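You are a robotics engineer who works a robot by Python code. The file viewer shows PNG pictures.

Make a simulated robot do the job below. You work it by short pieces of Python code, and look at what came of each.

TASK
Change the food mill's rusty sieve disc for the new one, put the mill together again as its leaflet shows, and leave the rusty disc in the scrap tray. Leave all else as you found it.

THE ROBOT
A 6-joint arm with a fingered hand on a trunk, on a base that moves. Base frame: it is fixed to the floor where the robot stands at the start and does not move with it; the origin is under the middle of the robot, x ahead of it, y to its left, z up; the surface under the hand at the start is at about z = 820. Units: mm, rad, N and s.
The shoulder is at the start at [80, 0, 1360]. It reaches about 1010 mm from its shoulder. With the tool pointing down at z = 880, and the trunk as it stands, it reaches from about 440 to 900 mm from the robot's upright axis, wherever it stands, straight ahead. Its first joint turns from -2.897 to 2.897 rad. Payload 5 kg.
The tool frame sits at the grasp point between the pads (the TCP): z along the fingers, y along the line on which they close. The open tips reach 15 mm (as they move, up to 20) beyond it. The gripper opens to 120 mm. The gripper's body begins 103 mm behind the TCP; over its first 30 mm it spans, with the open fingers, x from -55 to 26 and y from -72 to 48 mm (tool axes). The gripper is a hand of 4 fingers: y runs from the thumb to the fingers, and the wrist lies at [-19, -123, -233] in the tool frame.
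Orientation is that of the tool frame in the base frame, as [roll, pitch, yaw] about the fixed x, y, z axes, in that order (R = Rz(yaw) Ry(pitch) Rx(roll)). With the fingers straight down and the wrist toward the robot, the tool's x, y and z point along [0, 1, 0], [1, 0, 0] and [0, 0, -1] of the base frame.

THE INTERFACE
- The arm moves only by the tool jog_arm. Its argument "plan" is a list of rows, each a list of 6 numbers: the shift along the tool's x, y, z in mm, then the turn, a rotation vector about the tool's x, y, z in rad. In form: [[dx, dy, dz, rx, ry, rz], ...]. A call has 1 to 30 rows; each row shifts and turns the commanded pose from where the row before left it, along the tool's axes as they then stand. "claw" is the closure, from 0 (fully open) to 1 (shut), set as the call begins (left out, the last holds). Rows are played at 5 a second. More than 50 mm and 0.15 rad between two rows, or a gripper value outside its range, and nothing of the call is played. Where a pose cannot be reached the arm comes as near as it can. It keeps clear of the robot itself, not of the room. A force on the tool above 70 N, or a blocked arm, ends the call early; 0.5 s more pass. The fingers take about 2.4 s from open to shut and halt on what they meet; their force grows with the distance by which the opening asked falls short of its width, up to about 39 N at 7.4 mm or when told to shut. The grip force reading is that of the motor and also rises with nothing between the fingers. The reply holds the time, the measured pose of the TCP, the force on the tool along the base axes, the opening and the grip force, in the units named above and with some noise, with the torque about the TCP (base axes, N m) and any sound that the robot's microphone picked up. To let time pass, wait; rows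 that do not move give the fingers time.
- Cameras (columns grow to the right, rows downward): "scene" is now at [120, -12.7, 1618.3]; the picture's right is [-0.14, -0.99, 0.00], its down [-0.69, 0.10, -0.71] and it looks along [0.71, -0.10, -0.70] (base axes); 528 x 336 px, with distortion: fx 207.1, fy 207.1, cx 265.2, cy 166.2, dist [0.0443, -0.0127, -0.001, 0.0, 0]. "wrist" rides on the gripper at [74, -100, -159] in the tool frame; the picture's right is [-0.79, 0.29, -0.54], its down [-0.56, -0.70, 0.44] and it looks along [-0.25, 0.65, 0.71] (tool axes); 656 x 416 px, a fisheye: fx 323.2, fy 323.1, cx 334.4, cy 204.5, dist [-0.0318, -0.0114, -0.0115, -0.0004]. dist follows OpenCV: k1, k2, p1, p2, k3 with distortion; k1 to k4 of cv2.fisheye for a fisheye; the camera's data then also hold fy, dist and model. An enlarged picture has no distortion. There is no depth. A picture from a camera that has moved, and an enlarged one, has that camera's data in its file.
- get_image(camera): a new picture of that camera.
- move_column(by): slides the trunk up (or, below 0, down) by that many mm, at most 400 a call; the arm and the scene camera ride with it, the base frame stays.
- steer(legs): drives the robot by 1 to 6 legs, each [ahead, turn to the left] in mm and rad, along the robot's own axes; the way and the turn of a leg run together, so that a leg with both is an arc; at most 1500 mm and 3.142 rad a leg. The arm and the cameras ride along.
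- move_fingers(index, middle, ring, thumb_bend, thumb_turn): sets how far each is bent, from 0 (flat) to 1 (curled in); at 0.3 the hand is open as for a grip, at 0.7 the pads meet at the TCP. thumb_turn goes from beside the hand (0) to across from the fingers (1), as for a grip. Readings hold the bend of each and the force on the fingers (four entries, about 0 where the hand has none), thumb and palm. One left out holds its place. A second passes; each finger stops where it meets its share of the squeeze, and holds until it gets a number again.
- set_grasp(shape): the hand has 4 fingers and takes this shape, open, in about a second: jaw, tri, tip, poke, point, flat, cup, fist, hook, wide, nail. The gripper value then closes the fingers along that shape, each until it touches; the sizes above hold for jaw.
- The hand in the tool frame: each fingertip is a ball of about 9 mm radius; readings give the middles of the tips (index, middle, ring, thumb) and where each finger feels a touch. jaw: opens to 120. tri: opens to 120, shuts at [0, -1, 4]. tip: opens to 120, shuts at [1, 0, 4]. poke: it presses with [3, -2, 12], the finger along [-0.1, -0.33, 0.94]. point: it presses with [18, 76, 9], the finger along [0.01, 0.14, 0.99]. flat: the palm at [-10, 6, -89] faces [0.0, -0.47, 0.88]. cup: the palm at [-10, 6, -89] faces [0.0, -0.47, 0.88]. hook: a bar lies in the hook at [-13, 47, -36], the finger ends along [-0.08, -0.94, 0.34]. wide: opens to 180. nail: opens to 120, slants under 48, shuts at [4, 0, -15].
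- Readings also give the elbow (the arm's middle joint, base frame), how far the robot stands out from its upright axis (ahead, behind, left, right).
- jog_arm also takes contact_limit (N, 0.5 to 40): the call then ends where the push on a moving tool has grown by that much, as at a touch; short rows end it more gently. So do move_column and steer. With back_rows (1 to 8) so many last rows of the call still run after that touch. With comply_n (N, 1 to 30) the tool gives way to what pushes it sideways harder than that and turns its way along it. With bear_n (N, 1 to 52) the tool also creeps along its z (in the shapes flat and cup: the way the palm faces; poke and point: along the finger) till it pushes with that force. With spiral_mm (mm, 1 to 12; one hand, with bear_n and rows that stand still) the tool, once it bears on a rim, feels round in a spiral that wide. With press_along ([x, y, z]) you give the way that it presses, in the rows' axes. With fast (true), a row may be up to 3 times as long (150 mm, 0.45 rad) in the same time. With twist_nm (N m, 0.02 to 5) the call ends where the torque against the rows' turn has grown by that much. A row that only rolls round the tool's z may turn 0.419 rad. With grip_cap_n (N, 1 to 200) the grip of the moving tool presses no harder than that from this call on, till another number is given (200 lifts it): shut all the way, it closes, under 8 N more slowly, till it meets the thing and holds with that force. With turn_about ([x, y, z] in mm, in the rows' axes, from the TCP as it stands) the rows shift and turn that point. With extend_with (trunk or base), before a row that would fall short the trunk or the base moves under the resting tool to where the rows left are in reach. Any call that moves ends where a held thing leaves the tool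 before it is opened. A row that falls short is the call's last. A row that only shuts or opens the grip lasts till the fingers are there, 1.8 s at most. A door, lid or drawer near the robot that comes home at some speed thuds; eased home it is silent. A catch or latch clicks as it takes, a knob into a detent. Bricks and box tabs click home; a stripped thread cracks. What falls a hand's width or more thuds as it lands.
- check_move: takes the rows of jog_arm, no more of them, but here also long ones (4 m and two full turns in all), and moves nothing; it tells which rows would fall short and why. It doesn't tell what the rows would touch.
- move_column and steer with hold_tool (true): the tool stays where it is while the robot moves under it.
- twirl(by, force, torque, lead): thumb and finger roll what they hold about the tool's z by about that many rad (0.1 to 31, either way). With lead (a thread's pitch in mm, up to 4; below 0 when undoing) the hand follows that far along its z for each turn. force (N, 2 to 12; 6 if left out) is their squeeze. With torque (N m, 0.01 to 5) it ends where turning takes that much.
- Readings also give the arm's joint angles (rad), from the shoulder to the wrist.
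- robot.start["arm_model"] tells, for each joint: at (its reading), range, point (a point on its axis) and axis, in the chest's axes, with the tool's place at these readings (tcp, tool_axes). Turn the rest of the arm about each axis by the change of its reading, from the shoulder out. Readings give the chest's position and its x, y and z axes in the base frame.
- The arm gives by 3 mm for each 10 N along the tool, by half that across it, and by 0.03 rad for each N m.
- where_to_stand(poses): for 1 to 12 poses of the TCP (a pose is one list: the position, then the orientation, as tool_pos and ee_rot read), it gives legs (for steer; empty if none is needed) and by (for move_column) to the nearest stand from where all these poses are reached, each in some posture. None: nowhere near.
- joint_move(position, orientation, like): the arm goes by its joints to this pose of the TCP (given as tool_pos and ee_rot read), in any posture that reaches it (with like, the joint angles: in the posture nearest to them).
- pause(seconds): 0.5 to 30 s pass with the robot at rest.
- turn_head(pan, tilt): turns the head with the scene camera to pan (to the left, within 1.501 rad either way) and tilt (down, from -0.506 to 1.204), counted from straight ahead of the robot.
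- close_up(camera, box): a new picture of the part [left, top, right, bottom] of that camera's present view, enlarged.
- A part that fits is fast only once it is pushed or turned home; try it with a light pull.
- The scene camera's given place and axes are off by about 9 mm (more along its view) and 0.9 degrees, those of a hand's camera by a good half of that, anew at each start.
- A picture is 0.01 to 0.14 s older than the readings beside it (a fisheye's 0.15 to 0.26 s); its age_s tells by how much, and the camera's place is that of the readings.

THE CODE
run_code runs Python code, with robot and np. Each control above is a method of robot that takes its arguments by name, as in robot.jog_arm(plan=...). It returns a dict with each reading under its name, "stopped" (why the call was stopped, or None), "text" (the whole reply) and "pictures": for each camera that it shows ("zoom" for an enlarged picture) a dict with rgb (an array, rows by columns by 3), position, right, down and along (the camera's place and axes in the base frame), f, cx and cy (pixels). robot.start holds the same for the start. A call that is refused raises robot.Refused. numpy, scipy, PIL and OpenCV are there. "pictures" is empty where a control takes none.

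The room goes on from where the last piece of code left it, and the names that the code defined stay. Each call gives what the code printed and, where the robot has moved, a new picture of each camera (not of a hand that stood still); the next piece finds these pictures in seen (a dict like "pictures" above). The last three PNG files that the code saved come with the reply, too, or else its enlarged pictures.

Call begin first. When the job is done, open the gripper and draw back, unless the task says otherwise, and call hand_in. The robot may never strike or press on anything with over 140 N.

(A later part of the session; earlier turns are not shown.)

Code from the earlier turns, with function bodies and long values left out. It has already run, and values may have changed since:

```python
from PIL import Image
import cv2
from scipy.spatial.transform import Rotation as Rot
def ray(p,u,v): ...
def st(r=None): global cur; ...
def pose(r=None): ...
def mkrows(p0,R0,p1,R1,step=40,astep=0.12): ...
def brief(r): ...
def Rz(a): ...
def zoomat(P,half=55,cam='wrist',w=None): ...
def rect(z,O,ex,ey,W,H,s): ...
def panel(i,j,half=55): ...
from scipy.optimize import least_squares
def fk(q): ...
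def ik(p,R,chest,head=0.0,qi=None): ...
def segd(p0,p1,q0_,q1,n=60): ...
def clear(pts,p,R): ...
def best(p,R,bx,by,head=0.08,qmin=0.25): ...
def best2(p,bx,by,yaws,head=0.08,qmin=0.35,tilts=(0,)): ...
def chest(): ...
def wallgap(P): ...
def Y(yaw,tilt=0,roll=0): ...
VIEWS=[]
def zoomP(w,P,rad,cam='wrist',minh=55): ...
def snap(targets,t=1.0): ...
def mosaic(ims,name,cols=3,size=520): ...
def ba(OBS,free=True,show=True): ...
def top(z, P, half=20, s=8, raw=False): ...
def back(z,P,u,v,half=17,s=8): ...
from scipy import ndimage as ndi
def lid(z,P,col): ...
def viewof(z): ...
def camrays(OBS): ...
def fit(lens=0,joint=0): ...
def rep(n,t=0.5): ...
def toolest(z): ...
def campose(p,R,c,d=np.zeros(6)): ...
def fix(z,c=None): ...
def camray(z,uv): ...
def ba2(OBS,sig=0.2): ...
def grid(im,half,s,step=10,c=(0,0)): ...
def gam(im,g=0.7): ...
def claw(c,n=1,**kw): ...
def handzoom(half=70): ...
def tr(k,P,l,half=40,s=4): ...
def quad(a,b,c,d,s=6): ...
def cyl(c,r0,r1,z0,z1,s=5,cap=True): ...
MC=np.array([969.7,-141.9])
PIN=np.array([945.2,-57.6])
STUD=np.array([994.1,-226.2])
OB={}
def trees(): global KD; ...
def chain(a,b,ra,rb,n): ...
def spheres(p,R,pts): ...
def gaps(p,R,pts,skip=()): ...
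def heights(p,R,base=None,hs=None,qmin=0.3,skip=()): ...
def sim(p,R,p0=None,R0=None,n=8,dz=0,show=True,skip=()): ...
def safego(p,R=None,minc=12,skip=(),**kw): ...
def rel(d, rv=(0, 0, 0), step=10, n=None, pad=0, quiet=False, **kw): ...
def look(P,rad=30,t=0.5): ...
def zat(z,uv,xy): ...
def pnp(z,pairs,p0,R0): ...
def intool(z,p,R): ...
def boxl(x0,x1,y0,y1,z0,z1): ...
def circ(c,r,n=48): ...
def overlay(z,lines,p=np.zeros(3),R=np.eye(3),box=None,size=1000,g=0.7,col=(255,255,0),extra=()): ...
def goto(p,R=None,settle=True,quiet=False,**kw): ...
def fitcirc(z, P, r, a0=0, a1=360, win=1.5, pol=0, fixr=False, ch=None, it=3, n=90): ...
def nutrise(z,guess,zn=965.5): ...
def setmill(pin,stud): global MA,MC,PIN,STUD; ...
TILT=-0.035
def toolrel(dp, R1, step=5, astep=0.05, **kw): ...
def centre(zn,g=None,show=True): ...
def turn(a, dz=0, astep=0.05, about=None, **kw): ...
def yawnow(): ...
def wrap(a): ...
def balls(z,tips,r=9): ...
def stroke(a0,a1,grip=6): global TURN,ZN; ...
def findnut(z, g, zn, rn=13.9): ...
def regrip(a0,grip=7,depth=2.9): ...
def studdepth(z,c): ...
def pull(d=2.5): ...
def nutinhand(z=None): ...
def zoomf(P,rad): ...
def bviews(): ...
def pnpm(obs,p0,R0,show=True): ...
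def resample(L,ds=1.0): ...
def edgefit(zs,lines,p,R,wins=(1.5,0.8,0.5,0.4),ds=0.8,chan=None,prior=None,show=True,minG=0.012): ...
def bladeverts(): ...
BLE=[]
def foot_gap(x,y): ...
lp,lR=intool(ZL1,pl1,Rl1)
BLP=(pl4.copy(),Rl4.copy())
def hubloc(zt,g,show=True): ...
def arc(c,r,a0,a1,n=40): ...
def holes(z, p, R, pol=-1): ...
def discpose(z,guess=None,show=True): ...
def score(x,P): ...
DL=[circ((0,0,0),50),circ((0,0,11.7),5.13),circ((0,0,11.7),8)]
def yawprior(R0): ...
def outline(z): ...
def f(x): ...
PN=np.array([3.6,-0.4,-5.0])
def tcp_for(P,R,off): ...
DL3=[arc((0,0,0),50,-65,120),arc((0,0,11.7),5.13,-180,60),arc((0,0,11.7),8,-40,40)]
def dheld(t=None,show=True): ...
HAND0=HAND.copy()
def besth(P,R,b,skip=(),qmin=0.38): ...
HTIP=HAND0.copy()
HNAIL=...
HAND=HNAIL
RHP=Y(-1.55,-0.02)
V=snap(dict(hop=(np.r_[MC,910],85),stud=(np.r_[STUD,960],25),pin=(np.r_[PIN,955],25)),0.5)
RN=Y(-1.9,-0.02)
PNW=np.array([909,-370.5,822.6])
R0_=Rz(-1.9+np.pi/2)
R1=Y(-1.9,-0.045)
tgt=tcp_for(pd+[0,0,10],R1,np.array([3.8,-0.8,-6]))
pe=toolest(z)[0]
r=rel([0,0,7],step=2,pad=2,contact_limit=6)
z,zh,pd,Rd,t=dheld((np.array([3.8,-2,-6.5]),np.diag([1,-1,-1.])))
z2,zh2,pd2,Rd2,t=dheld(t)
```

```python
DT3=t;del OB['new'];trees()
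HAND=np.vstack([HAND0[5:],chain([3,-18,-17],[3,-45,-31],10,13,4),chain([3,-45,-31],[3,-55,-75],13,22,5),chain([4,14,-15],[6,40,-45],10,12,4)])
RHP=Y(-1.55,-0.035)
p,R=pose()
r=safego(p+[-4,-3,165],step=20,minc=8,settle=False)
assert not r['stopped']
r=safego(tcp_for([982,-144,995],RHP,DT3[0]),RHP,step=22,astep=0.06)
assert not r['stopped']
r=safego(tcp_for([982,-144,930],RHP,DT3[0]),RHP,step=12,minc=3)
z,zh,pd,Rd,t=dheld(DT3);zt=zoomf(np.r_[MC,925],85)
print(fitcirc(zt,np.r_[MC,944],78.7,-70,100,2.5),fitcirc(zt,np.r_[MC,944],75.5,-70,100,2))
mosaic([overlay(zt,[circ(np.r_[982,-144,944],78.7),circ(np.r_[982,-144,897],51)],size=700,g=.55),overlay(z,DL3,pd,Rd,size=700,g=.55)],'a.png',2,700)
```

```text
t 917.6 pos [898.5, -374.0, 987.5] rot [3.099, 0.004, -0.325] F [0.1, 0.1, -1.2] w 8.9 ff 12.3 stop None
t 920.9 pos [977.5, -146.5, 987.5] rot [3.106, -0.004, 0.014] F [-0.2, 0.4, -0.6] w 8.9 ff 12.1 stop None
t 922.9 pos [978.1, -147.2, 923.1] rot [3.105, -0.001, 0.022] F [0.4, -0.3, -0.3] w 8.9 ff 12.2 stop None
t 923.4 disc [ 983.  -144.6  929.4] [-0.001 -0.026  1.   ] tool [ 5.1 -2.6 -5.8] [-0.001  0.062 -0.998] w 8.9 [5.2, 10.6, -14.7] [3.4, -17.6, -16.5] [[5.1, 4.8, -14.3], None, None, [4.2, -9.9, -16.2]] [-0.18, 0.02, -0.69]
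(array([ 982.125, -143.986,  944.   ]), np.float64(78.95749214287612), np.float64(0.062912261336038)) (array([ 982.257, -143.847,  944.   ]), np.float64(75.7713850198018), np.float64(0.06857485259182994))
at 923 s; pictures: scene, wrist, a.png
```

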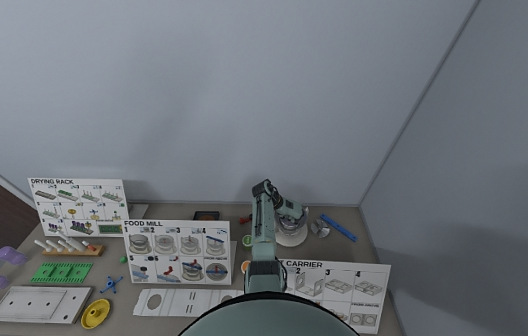

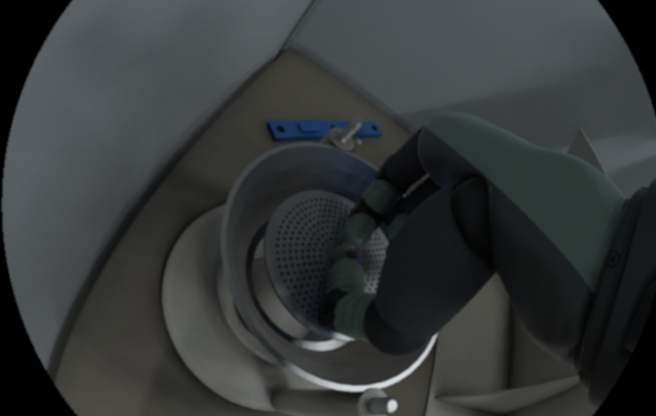

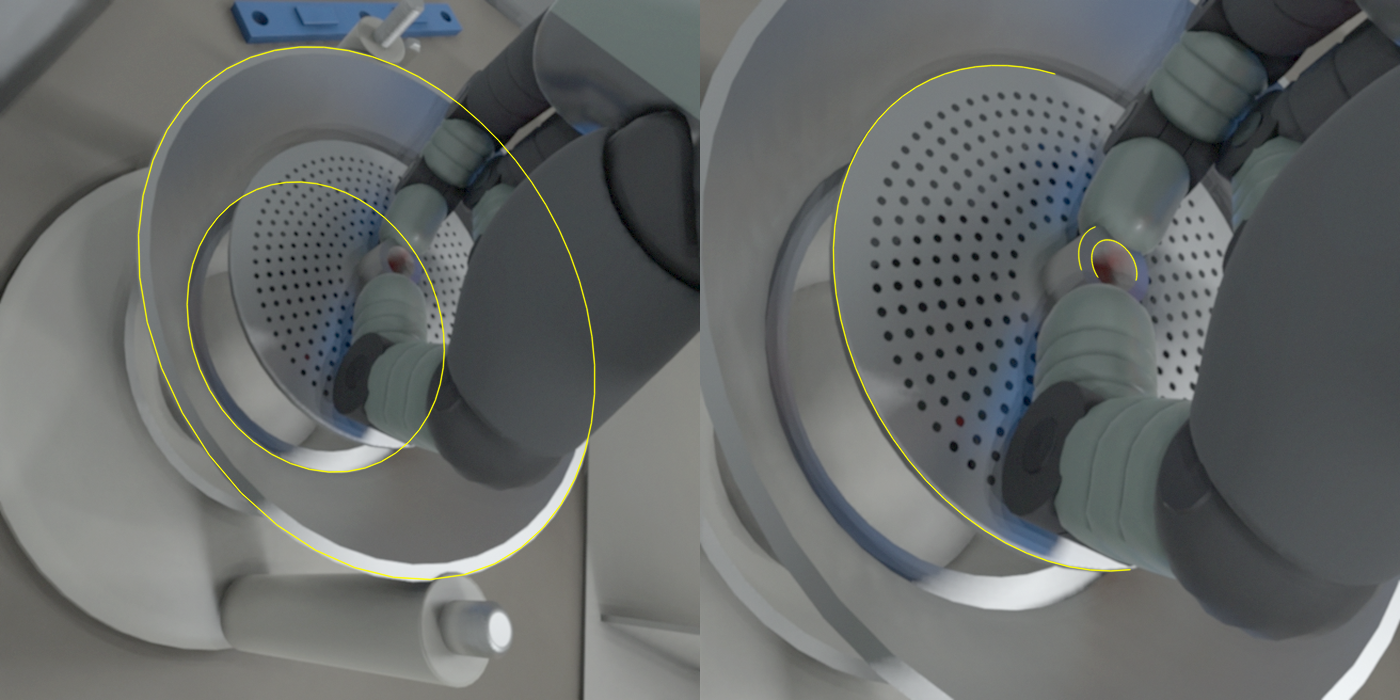

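```python
r=rel([-0.8,0.6,-24],step=4,contact_limit=2.5)
if not r['stopped']: r=rel([0,0,-13],step=1,contact_limit=2.5)
z,zh,pd,Rd,t=dheld(t);zt=zoomf(np.r_[MC,915],85);print(cur['finger forces'])
print(fitcirc(zt,np.r_[MC,944],78.9,-70,100,2.5))
mosaic([overlay(zt,[circ(np.r_[982,-144,944],78.7),circ(np.r_[982,-144,897],50)],size=700,g=.55),gam(z['rgb'],.55)],'a.png',2,700)
```

```text
t 925.3 pos [978.6, -148.5, 899.3] rot [3.105, -0.001, 0.022] F [0.2, 0.3, -1.0] w 8.9 ff 12.3 stop None
t 928.0 pos [977.3, -149.7, 890.4] rot [3.103, -0.002, 0.022] F [0.3, 0.0, 1.3] w 8.7 ff 11.5 stop stopped in row 11: the force on the tool changed by as much as was asked; the commanded pose now lies on the row's line, as far along as the tool got
t 928.5 disc [ 982.5 -145.7  896.8] [-0.028 -0.007  1.   ] tool [ 6.1 -3.2 -6.6] [-0.027  0.045 -0.999] w 8.7 [6.2, 11.2, -15.2] [3.4, -17.6, -16.5] [[5.2, 4.9, -12.9], None, None, [3.5, -10.2, -16.9]] [0.2, -0.06, 0.26]
[11.5, 0.0, 0.0, 0.1, 11.4, 0.0]
(array([ 981.976, -144.779,  944.   ]), np.float64(78.64602481979821), np.float64(0.0862476283187732))
at 929 s; pictures: scene, wrist, a.png
```

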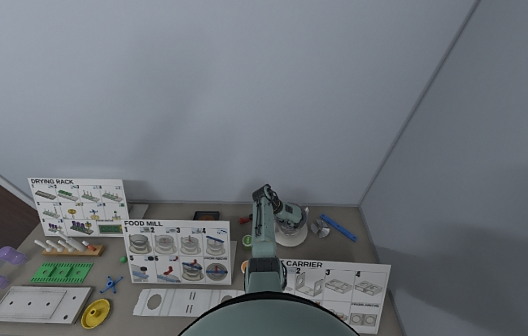

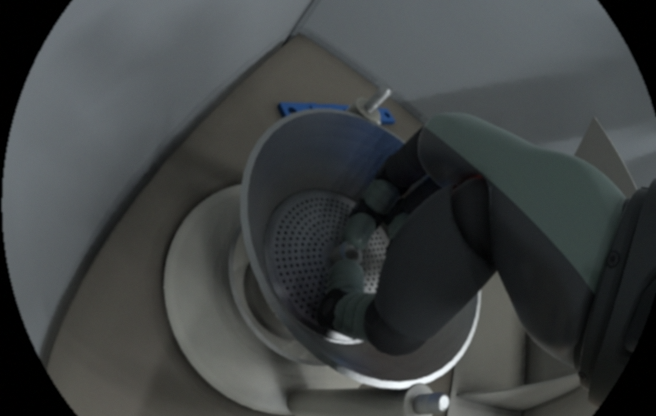

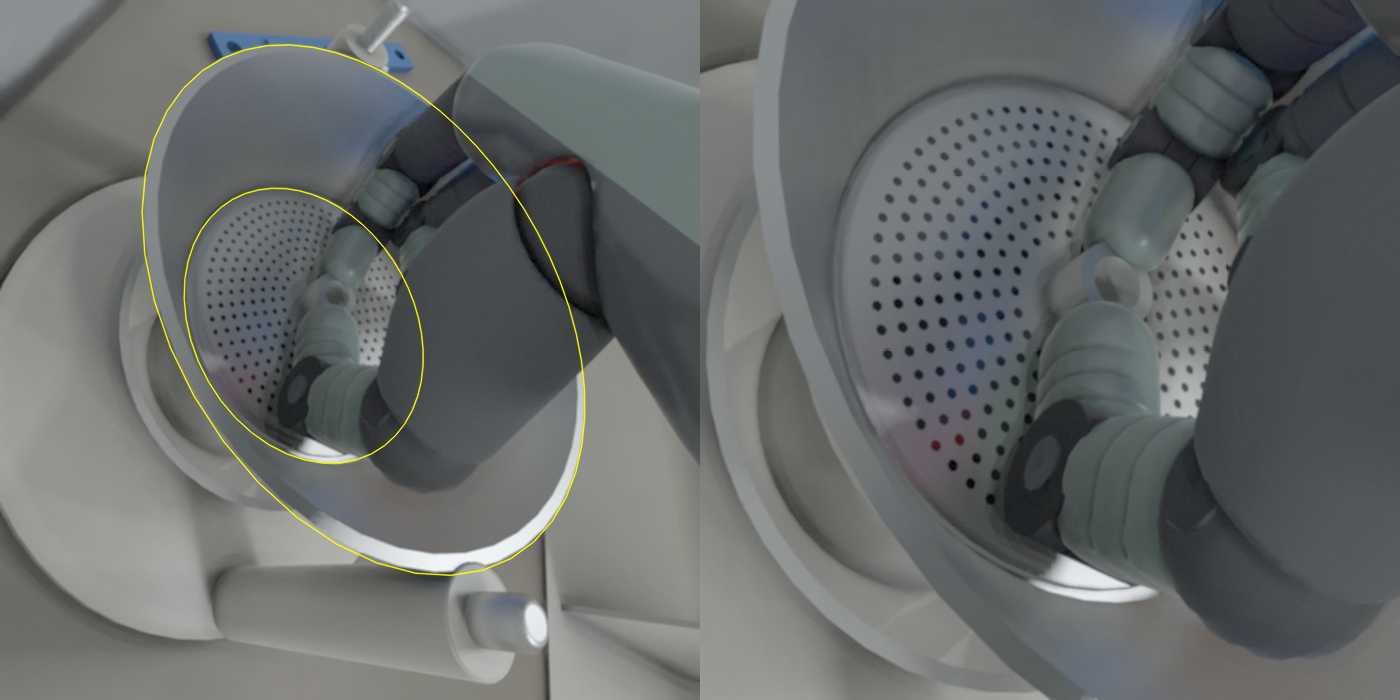

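```python
r=claw(0.83,4);brief(r);print(r['finger forces'],r.get('mean force'))
r=rel([0,0,20],step=3,contact_limit=4)
safego(pose()[0]+[0,0,100],step=20,minc=3)
st(robot.set_grasp(shape='tip'));HAND=HTIP;claw(0.72,2)
DT=dict(disc=(np.r_[MC,898],58),hub=(np.r_[MC,903],20))
nd=len(VIEWS)
for p_,R_ in[([975,-180,1010],Y(-0.9)),([985,-160,1000],Y(0.8,-0.02))]:
    safego(p_,R_);snap(DT,0.5)
def dots(z,P):
    # the sieve's dark dots, as rays
    im=np.asarray(z['rgb']).astype(np.float32).mean(2);bg=cv2.medianBlur(im.astype(np.uint8),21).astype(np.float32);m=im<0.72*bg
    L,n=ndi.label(m);ar=ndi.sum(m,L,range(1,n+1));cs=ndi.center_of_mass(bg-im,L,range(1,n+1));zz=fix(z)
    return [ray(zz,c[1],c[0]) for c,a in zip(cs,ar) if 20<a<160]
for V in VIEWS[nd:]:
    RY=dots(V['disc'],MC);Q=np.array([o+d*(897-o[2])/d[2] for o,d in RY]);rr=np.linalg.norm(Q[:,:2]-MC,axis=1)
    sel=[ry for ry,r_ in zip(RY,rr) if 40.5<r_<45.5]
    def f(x):
        n=np.array([x[3],x[4],1]);n/=np.linalg.norm(n)
        return np.r_[[np.linalg.norm(o+d*((x[:3]-o)@n)/(d@n)-x[:3])-42.5 for o,d in sel]]
    s=least_squares(f,np.r_[MC,897,0,0],loss='soft_l1',f_scale=0.1);print(len(sel),s.x.round(3),np.median(np.abs(s.fun)).round(3),fitcirc(V['hub'],np.r_[MC,908.5],5.13,0,360,2.5,it=4))
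mosaic([gam(V['disc']['rgb'],.6) for V in VIEWS[nd:]],'a.png',2,700)
```

```text
t 930.3 pos [976.1, -148.4, 891.4] rot [3.107, -0.002, 0.023] F [0.0, -1.7, 1.0] w 23.6 ff 0.0 stop None
[0.0, 0.1, 0.1, 0.0, 1.9, 0.1] [-0.1, -0.87, 0.73]
t 932.2 pos [978.1, -148.7, 910.1] rot [3.106, -0.001, 0.022] F [0.1, 1.0, 0.5] w 21.1 ff 0.1 stop None
t 934.1 pos [975.6, -146.7, 1010.7] rot [3.105, 0.003, 0.024] F [-0.3, -0.3, -0.8] w 21.1 ff 0.0 stop None
t 939.3 pos [975.5, -180.0, 1011.4] rot [3.139, 0.007, 0.677] F [-0.9, 0.4, -0.5] w 33.9 ff 0.1 stop None
t 943.7 pos [985.4, -161.4, 999.7] rot [3.115, -0.002, 2.367] F [0.5, 0.1, 0.0] w 33.9 ff 0.1 stop None
64 [ 982.096 -146.315  896.07     0.001    0.002] 0.02 (array([ 982.055, -146.036,  908.5  ]), np.float64(5.128376264033531), np.float64(0.02981012217534529))
61 [ 982.587 -145.323  896.468    0.      -0.001] 0.019 (array([ 982.464, -145.397,  908.5  ]), np.float64(5.1190061427330855), np.float64(0.04640857643767449))
at 944 s; pictures: scene, wrist, a.png
```

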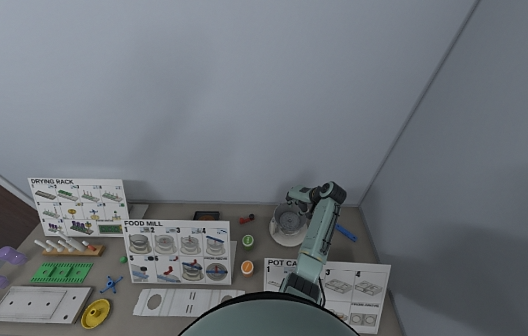

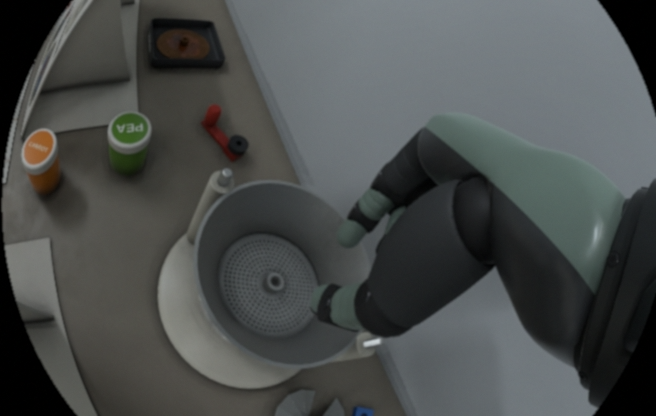

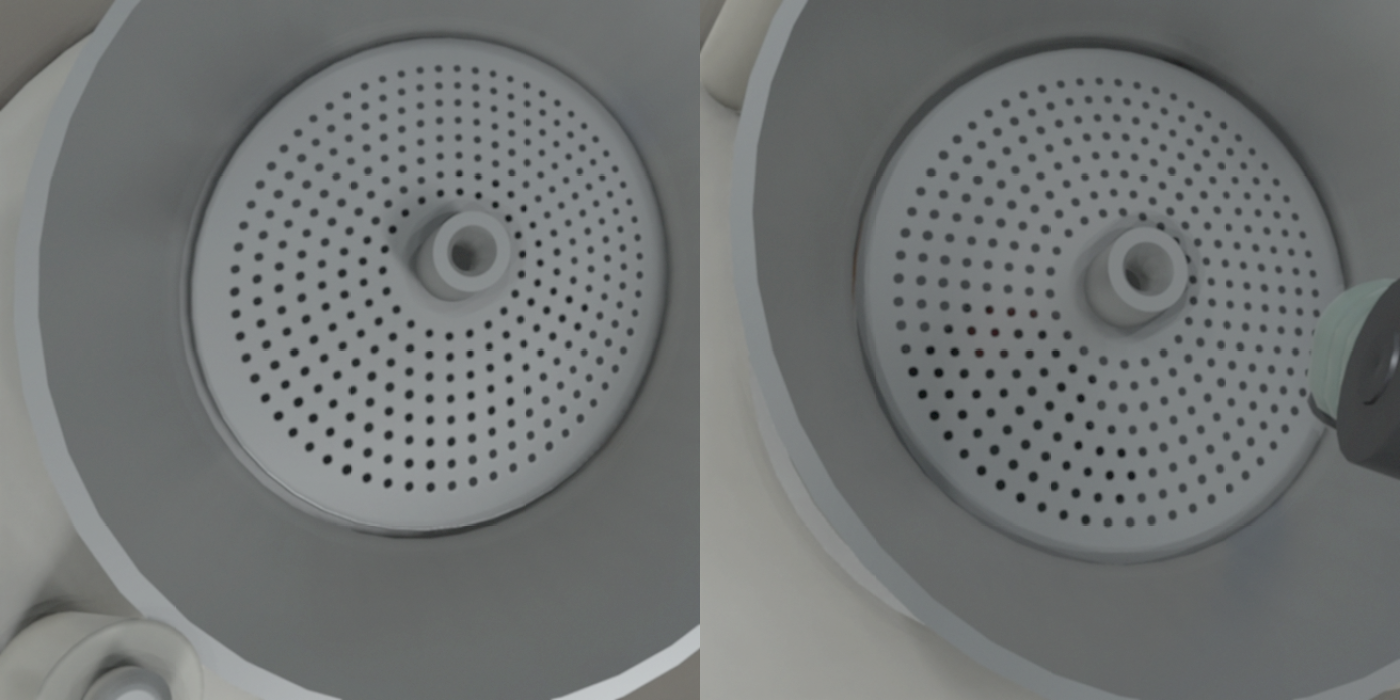

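```python
HUB=np.array([982.3,-145.7,908.3])
RL=Y(0.29,TILT);PCB=np.array([1.3,-0.4,4.2])
safego([995,-305,1020],RL,step=25)
safego(tcp_for([995.3,-305,925],RL,PCB),RL,step=15,skip=('pblade',))
z=look([995,-305,850],60);zs=zoomf([995,-305,895],15)
pl,Rl=edgefit([z],BLE,*BLP,wins=(3,2,1,0.5,0.4));p,R=toolest(z);print(p+R@PCB,cur['fingertips'])
mosaic([overlay(z,BLE,pl,Rl,size=600),grid(gam(top(zs,[995,-305,899.2],10,30),.6),10,30,2)],'a.png',2,600)
```

```text
t 946.4 pos [995.2, -305.3, 1020.1] rot [3.11, -0.002, 1.862] F [0.0, -0.7, 0.6] w 33.9 ff 0.1 stop None
t 948.6 pos [995.6, -306.6, 928.4] rot [3.104, 0.006, 1.863] F [1.1, -0.1, -0.4] w 33.9 ff 0.1 stop None
edge pos [ 994.7 -305.2  822.6] rpy [ -0.    0.7 170.6] n 251 med 0.041
[ 995.301 -305.503  923.601] [[1.6, 25.7, 5.6], [-11.0, -3.7, -55.5], [-32.6, -8.0, -65.5], [-0.6, -26.4, 3.1]]
at 949 s; pictures: scene, wrist, a.png
```

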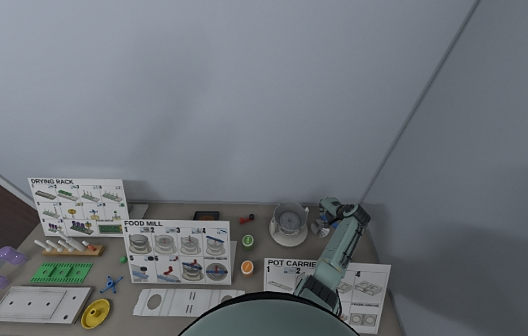

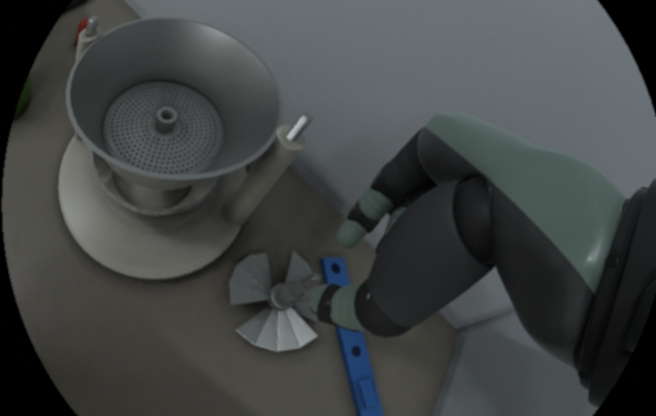

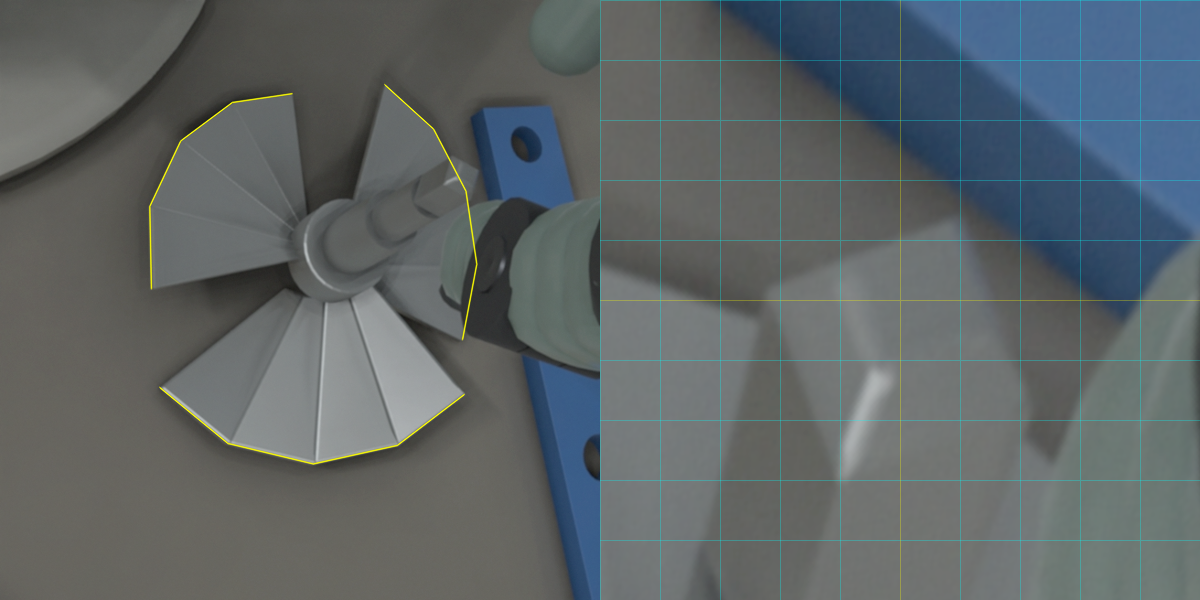

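```python
r=rel([-0.2,0,-34.5],step=5,contact_limit=3)
r=claw(1.0,6,grip_cap_n=9);brief(r);print(r['fingertips'],r['finger forces'],r.get('touch'),r.get('mean force'))
r=rel([0,0,10],step=2,pad=2,contact_limit=5)
def bheld(t,show=True):
    p,R=pose();z=look(p+R@t[0]+[0,0,12],58);p,R=toolest(z)
    pl,Rl=edgefit([z],BLE,p+R@t[0],R@t[1],wins=(3,2,1,0.5,0.4),show=False);t=intool(z,pl,Rl)
    if show: print('blade',pl.round(1),Rot.from_matrix(Rl).as_euler('xyz',degrees=True).round(1),'axis',Rl[:,2].round(3),'tool',t[0].round(1),'w',cur['width'],cur['mean force'])
    return z,pl,Rl,t
z,pl,Rl,t=bheld((lp,RL.T@BLP[1]))
del OB['pblade'];trees()
r=safego(pose()[0]*[1,1,0]+[0,0,1062],step=15);assert not r['stopped']
RS=Y(0.42,TILT)
r=safego(tcp_for([HUB[0],HUB[1],990],RS,t[0]),RS,step=15,astep=0.05);assert not r['stopped']
z,pl,Rl,t=bheld(t)
r=safego(pose()[0]+[HUB[0]-pl[0],HUB[1]-pl[1],-50],step=10)
z,pl,Rl,t=bheld(t);zd=zoomf(np.r_[MC,900],62)
mosaic([overlay(z,BLE,pl,Rl,size=700),gam(zd['rgb'],.6)],'a.png',2,700)
```

```text
t 950.9 pos [995.7, -305.8, 894.2] rot [3.104, 0.006, 1.863] F [0.6, 0.2, -0.2] w 33.9 ff 0.0 stop None
t 953.8 pos [995.4, -305.8, 894.7] rot [3.104, 0.006, 1.863] F [0.4, 0.2, 1.3] w 0.0 ff 8.8 stop None
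[[3.4, 4.5, 4.9], [-11.4, -3.5, -69.1], [-33.7, -6.5, -78.3], [-1.0, -14.8, 3.2]] [8.6, 0.1, 0.0, 0.0, 8.6, 0.0] [[1.4, -1.0, 5.2], None, None, [1.0, -8.5, 4.7]] [-0.06, -0.23, 0.15]
t 955.4 pos [995.7, -306.1, 905.6] rot [3.104, 0.006, 1.863] F [0.9, 0.0, -0.7] w 0.0 ff 9.3 stop None
blade [ 989.4 -306.9  832.6] [  0.8  -1.1 175.4] axis [0.02  0.012 1.   ] tool [ 1.7 -9.  71.7] w 2.3 [-0.11, -0.45, -0.41]
t 959.1 pos [995.2, -305.7, 1061.8] rot [3.104, 0.004, 1.862] F [0.5, 0.4, -1.3] w 2.5 ff 9.0 stop None
t 962.3 pos [988.5, -144.7, 1060.8] rot [3.109, -0.003, 1.985] F [0.8, -0.2, -0.9] w 2.5 ff 9.4 stop None
blade [ 981.6 -146.3  989.2] [  0.8  -2.8 179.5] axis [0.049 0.013 0.999] tool [ 1.8 -9.6 71.6] w 2.5 [-0.1, -0.08, -0.93]
t 964.8 pos [991.0, -144.8, 1011.9] rot [3.109, -0.003, 1.985] F [-0.5, 0.3, -0.7] w 2.5 ff 8.9 stop None
blade [ 983.3 -146.   939.9] [  0.9  -2.6 179.5] axis [0.045 0.015 0.999] tool [ 1.8 -9.6 71.1] w 2.5 [0.25, 0.22, -0.46]
at 965 s; pictures: scene, wrist, a.png
```

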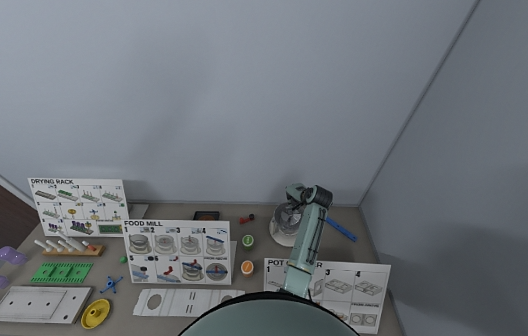

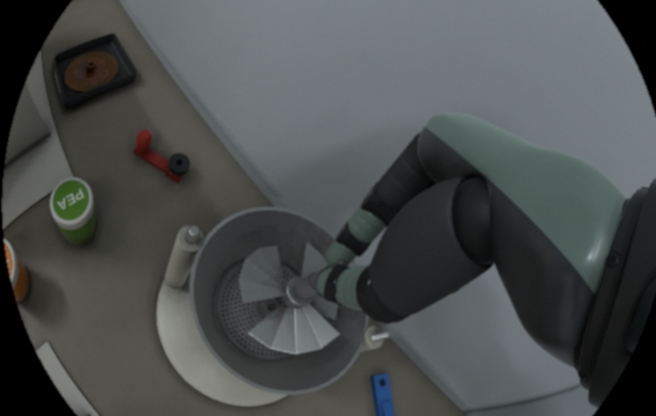

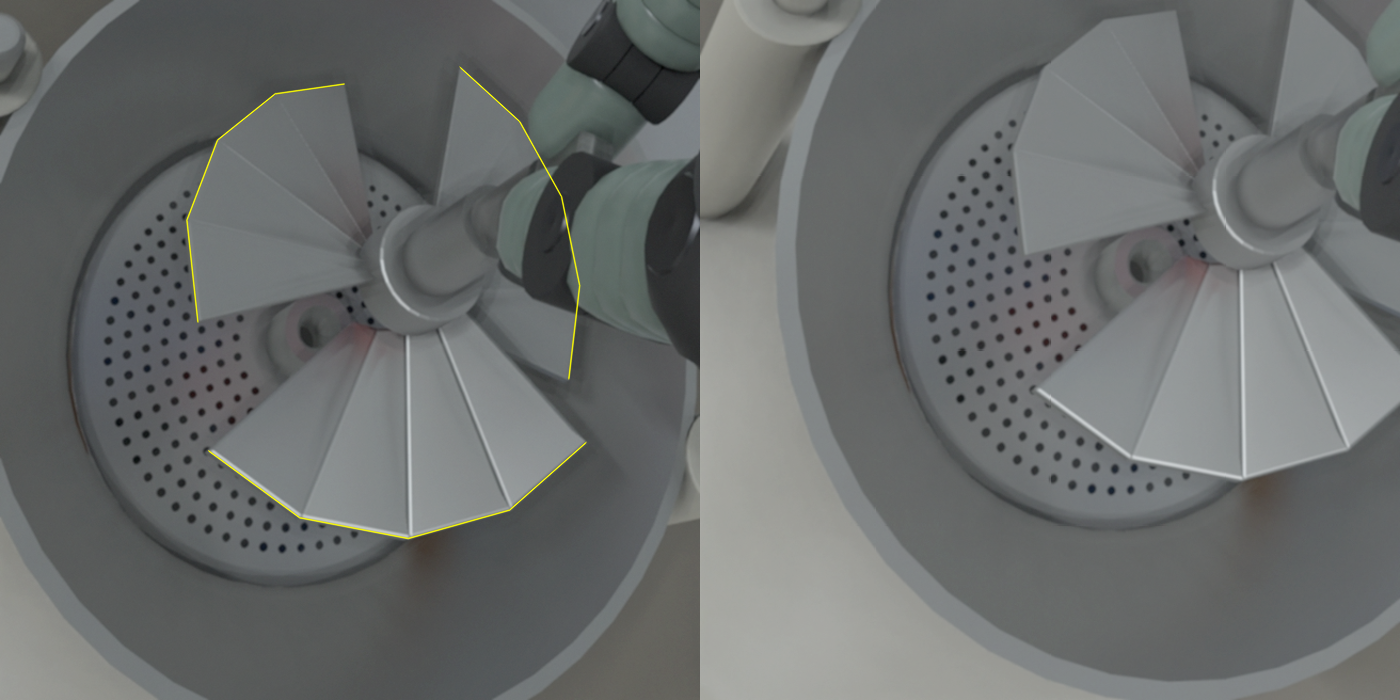

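```python
def rotabout(rv,P,dp=(0,0,0),n=3,**kw):
    # turn the hand by rv (base axes) about the point P, then shift by dp
    p=toolest(VIEWS[-1]['w'])[0];Rr=Rot.from_rotvec(rv).as_matrix();d=Rr@(p-P)+P-p+np.array(dp,float)
    p0,R0=pose();rows=mkrows(p0,R0,p0+d,Rr@R0,max(np.linalg.norm(d)/n,0.5),0.02)
    return st(robot.jog_arm(plan=rows,**kw))
def discfit(z,c0=None,show=True):
    c0=HUB if c0 is None else c0
    RY=dots(z,MC);x=np.r_[c0[:2],896.3]
    rings=np.array([14.5,18.5,22.5,26.5,30.5,34.5,38.5,42.5])
    def f(x):
        Q=np.array([o+d*(x[2]-o[2])/d[2] for o,d in RY]);rr=np.linalg.norm(Q[:,:2]-x[:2],axis=1);e=rr[:,None]-rings[None];return e[np.arange(len(rr)),np.abs(e).argmin(1)]
    s=least_squares(f,x,loss='cauchy',f_scale=0.5);s=least_squares(f,s.x,loss='cauchy',f_scale=0.1)
    if show: print('disc',s.x.round(2),len(RY),np.median(np.abs(s.fun)).round(3))
    return s.x
for V in VIEWS[nd:nd+2]:
    RY=dots(V['disc'],MC);x=discfit(V['disc']);Q=np.array([o+d*(x[2]-o[2])/d[2] for o,d in RY]);print(np.unique(np.round(np.linalg.norm(Q[:,:2]-x[:2],axis=1)*2)/2))
rotabout(np.cross(Rl[:,2],[-0.01,0.002,1]),pl,[0,0,-10])
z,pl,Rl,t=bheld(t);zd=zoomf(np.r_[MC,900],62);x=discfit(zd)
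mosaic([overlay(z,BLE,pl,Rl,size=700),overlay(zd,[circ(x,42.5),circ(x+[0,0,12],5.13),circ(x+[0,0,12],8)],size=700)],'a.png',2,700)
```

```text
disc [ 982.06 -146.11  896.7 ] 349 0.085
[ 1.   8.  10.  14.5 15.  18.5 19.  22.5 26.5 30.5 34.5 38.5 42.5 86.  87.5]
disc [ 982.33 -145.41  896.99] 348 0.084
[ 8.5 14.5 15.  18.5 19.  22.5 26.5 30.5 34.5 38.5 42.5 49.5 50.  58.  77.5]
blade [ 983.7 -147.3  929.9] [   0.6    0.3 -179.1] axis [-0.006  0.011  1.   ] tool [  1.2 -10.3  71.4] w 1.9 [0.43, -0.01, -1.03]
disc [ 982.89 -146.02  897.23] 129 0.071
at 967 s; pictures: scene, wrist, a.png
```

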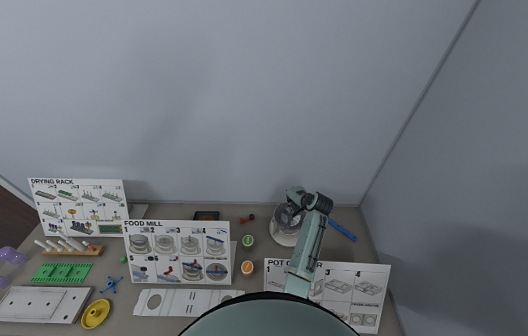

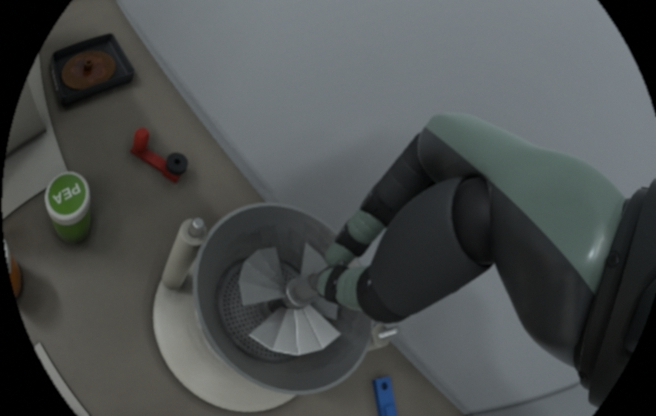

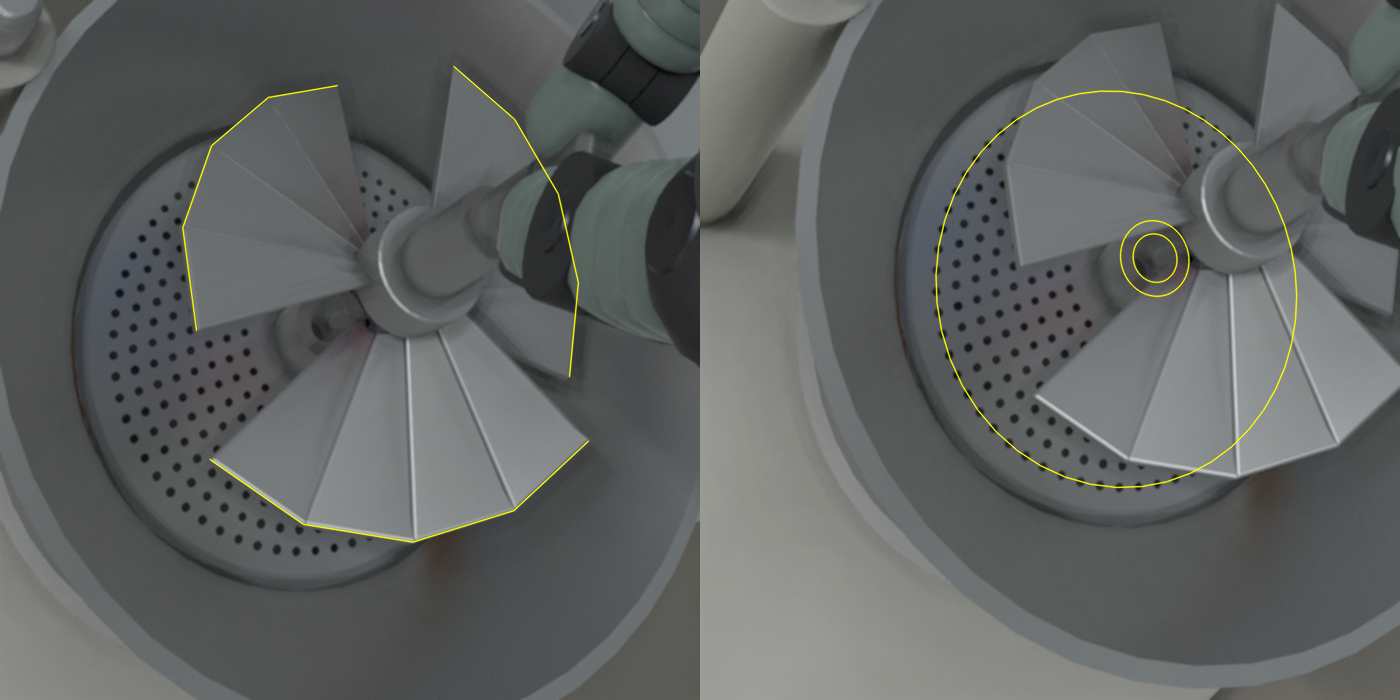

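```python
import inspect
print(brief() if 'brief' in globals() and False else '')
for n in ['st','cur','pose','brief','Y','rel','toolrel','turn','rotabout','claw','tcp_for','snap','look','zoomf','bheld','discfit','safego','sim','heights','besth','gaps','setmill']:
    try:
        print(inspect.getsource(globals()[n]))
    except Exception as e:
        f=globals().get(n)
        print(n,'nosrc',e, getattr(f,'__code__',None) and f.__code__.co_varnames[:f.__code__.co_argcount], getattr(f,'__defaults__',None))
```

```text
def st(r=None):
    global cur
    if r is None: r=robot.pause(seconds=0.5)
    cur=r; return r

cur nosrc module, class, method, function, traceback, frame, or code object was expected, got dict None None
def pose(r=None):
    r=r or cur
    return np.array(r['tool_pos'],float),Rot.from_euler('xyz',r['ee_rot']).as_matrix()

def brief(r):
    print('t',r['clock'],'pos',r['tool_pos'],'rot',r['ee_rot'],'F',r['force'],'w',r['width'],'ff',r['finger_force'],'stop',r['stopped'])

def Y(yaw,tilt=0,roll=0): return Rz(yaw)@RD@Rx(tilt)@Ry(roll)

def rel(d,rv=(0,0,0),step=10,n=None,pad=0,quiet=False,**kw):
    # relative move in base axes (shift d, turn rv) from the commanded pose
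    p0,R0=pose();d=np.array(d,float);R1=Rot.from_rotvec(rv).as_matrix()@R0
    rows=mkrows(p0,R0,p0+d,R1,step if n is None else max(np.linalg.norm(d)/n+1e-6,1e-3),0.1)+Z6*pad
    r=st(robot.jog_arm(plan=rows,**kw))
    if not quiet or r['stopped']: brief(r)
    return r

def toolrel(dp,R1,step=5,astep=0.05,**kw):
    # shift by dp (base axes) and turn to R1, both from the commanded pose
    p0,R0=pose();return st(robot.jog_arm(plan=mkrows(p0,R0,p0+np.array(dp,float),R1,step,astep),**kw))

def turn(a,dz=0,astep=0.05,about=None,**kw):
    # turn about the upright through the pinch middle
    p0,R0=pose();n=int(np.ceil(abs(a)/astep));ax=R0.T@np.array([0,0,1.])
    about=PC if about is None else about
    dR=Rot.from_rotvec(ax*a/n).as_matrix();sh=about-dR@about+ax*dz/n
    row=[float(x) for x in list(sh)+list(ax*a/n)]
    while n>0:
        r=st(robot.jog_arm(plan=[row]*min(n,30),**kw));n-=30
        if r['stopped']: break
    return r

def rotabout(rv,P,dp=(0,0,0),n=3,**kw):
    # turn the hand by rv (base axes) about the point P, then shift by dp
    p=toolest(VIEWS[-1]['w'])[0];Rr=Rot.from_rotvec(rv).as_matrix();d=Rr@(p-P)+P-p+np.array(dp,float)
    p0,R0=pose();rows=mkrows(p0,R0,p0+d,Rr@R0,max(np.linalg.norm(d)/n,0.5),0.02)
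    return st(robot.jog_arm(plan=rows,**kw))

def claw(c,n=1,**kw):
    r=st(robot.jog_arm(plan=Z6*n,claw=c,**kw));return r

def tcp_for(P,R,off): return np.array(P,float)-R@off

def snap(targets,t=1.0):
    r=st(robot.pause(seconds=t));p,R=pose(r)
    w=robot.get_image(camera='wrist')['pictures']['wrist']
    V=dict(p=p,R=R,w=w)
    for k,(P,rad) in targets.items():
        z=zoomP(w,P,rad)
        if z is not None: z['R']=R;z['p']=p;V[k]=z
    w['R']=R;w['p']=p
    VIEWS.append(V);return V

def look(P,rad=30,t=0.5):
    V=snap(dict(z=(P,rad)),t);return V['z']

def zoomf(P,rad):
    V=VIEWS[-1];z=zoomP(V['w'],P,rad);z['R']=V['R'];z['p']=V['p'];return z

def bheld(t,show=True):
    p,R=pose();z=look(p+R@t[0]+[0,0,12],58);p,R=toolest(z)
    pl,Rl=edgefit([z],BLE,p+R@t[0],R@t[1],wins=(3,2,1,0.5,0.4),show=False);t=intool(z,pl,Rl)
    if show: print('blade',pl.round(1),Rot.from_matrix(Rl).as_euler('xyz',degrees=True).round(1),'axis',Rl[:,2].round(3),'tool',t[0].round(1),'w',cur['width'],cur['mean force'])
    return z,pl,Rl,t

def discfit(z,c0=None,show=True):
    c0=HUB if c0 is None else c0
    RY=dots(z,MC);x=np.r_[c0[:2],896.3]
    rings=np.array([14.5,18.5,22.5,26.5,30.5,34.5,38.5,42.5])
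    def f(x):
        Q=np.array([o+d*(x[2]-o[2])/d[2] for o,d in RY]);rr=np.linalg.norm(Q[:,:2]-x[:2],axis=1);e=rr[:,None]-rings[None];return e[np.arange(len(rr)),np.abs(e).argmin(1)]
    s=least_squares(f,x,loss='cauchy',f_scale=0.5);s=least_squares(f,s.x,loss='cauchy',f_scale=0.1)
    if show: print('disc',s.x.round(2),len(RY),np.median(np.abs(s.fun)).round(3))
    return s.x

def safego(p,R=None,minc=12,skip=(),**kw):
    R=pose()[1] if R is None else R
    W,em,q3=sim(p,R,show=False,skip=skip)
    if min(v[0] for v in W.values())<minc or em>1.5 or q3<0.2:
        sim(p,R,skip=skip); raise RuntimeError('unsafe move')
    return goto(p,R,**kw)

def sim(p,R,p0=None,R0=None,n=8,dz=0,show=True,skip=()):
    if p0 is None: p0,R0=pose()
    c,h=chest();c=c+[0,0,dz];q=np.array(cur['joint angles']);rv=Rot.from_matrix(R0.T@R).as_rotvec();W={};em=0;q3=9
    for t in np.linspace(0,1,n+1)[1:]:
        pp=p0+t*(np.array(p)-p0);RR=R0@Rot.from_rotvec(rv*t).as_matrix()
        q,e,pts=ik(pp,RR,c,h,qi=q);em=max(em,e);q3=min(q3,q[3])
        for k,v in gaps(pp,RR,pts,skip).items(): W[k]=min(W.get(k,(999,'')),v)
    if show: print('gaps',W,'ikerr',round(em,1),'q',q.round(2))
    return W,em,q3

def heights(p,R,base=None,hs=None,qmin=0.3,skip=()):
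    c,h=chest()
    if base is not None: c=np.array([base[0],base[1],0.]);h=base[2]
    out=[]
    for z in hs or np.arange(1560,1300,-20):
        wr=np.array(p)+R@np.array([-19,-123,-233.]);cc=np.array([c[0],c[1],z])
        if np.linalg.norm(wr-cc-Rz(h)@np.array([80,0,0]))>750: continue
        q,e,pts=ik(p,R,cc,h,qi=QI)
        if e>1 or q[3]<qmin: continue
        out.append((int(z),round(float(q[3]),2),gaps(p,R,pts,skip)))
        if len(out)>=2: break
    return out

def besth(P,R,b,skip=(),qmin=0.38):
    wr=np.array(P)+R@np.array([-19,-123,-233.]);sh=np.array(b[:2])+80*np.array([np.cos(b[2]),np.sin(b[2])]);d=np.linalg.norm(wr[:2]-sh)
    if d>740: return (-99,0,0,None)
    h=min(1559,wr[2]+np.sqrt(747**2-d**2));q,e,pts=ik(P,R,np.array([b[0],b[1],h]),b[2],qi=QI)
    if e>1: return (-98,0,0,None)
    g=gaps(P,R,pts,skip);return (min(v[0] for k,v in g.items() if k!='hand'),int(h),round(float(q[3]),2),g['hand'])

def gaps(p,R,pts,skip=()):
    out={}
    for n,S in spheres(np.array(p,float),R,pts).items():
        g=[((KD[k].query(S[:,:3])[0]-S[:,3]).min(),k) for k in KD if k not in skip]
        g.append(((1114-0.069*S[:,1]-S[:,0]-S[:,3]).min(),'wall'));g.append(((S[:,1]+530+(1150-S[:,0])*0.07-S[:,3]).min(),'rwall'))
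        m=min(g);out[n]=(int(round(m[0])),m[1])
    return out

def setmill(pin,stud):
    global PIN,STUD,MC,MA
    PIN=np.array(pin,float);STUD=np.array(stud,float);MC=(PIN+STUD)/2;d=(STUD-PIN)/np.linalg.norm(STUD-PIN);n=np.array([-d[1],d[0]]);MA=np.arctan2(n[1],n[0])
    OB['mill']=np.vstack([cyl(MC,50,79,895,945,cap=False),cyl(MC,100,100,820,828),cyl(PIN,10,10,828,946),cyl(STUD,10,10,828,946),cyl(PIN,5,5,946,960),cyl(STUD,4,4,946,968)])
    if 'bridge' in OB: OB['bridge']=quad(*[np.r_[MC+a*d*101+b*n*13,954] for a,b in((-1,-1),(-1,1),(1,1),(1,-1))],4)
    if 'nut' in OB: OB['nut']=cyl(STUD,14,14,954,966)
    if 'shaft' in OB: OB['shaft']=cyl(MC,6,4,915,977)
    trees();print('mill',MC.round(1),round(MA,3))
at 967 s; pictures: none, as the robot has not moved
```

```python
r=rel([-1.2,1.6,-14],step=4,contact_limit=3)
z,pl,Rl,t=bheld(t); x=discfit(zoomf(np.r_[MC,900],62))
```

```text
t 967.9 pos [985.2, -144.6, 987.1] rot [3.054, 0.007, 1.987] F [-0.1, 0.4, -0.1] w 1.9 ff 9.3 stop None
blade [ 981.2 -145.6  915.1] [   0.5    0.2 -179.2] axis [-0.004  0.009  1.   ] tool [  1.5 -10.3  71.4] w 1.9 [0.14, -0.43, -0.56]
disc [ 981.84 -145.51  897.04] 112 0.092
at 968 s; pictures: scene, wrist, 1128_zoom.png, 1129_zoom.png
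```

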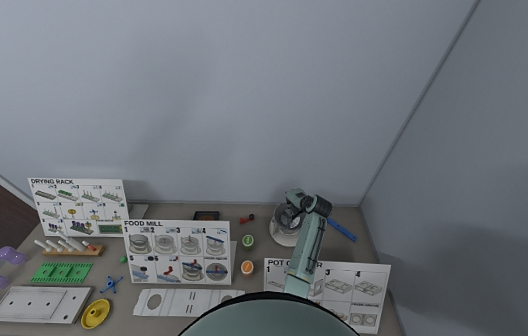

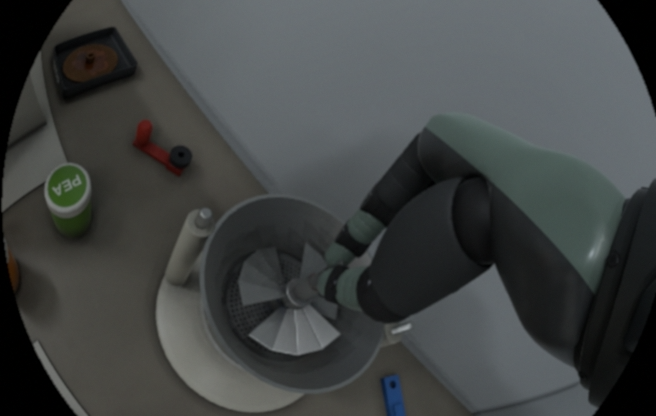

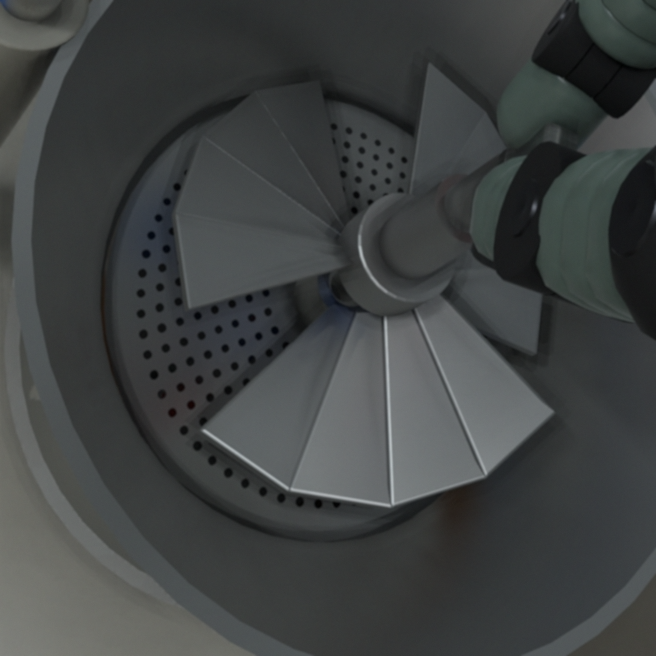

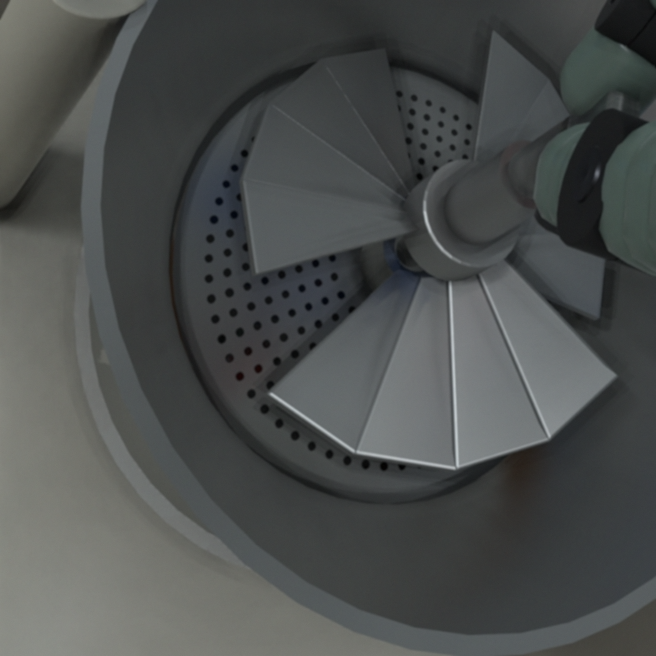

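```python
r=rel([0.25,0.35,0],n=1,pad=1)
r=rel([0,0,-8],step=1.5,contact_limit=2.5)
z,pl,Rl,t=bheld(t); x=discfit(zoomf(np.r_[MC,900],62))
```

```text
t 969.3 pos [986.3, -143.3, 988.7] rot [3.054, 0.009, 1.987] F [0.1, -0.3, -0.7] w 1.9 ff 8.5 stop None
t 970.9 pos [985.4, -144.0, 980.0] rot [3.054, 0.009, 1.987] F [0.6, 0.1, 0.0] w 1.9 ff 8.9 stop None
blade [ 981.9 -144.9  907.7] [   0.8    0.3 -179.1] axis [-0.005  0.015  1.   ] tool [  1.1 -10.4  71.3] w 1.9 [0.03, -0.04, -0.86]
disc [ 981.99 -145.5   897.39] 104 0.108
at 971 s; pictures: scene, wrist, 1135_zoom.png, 1136_zoom.png
```

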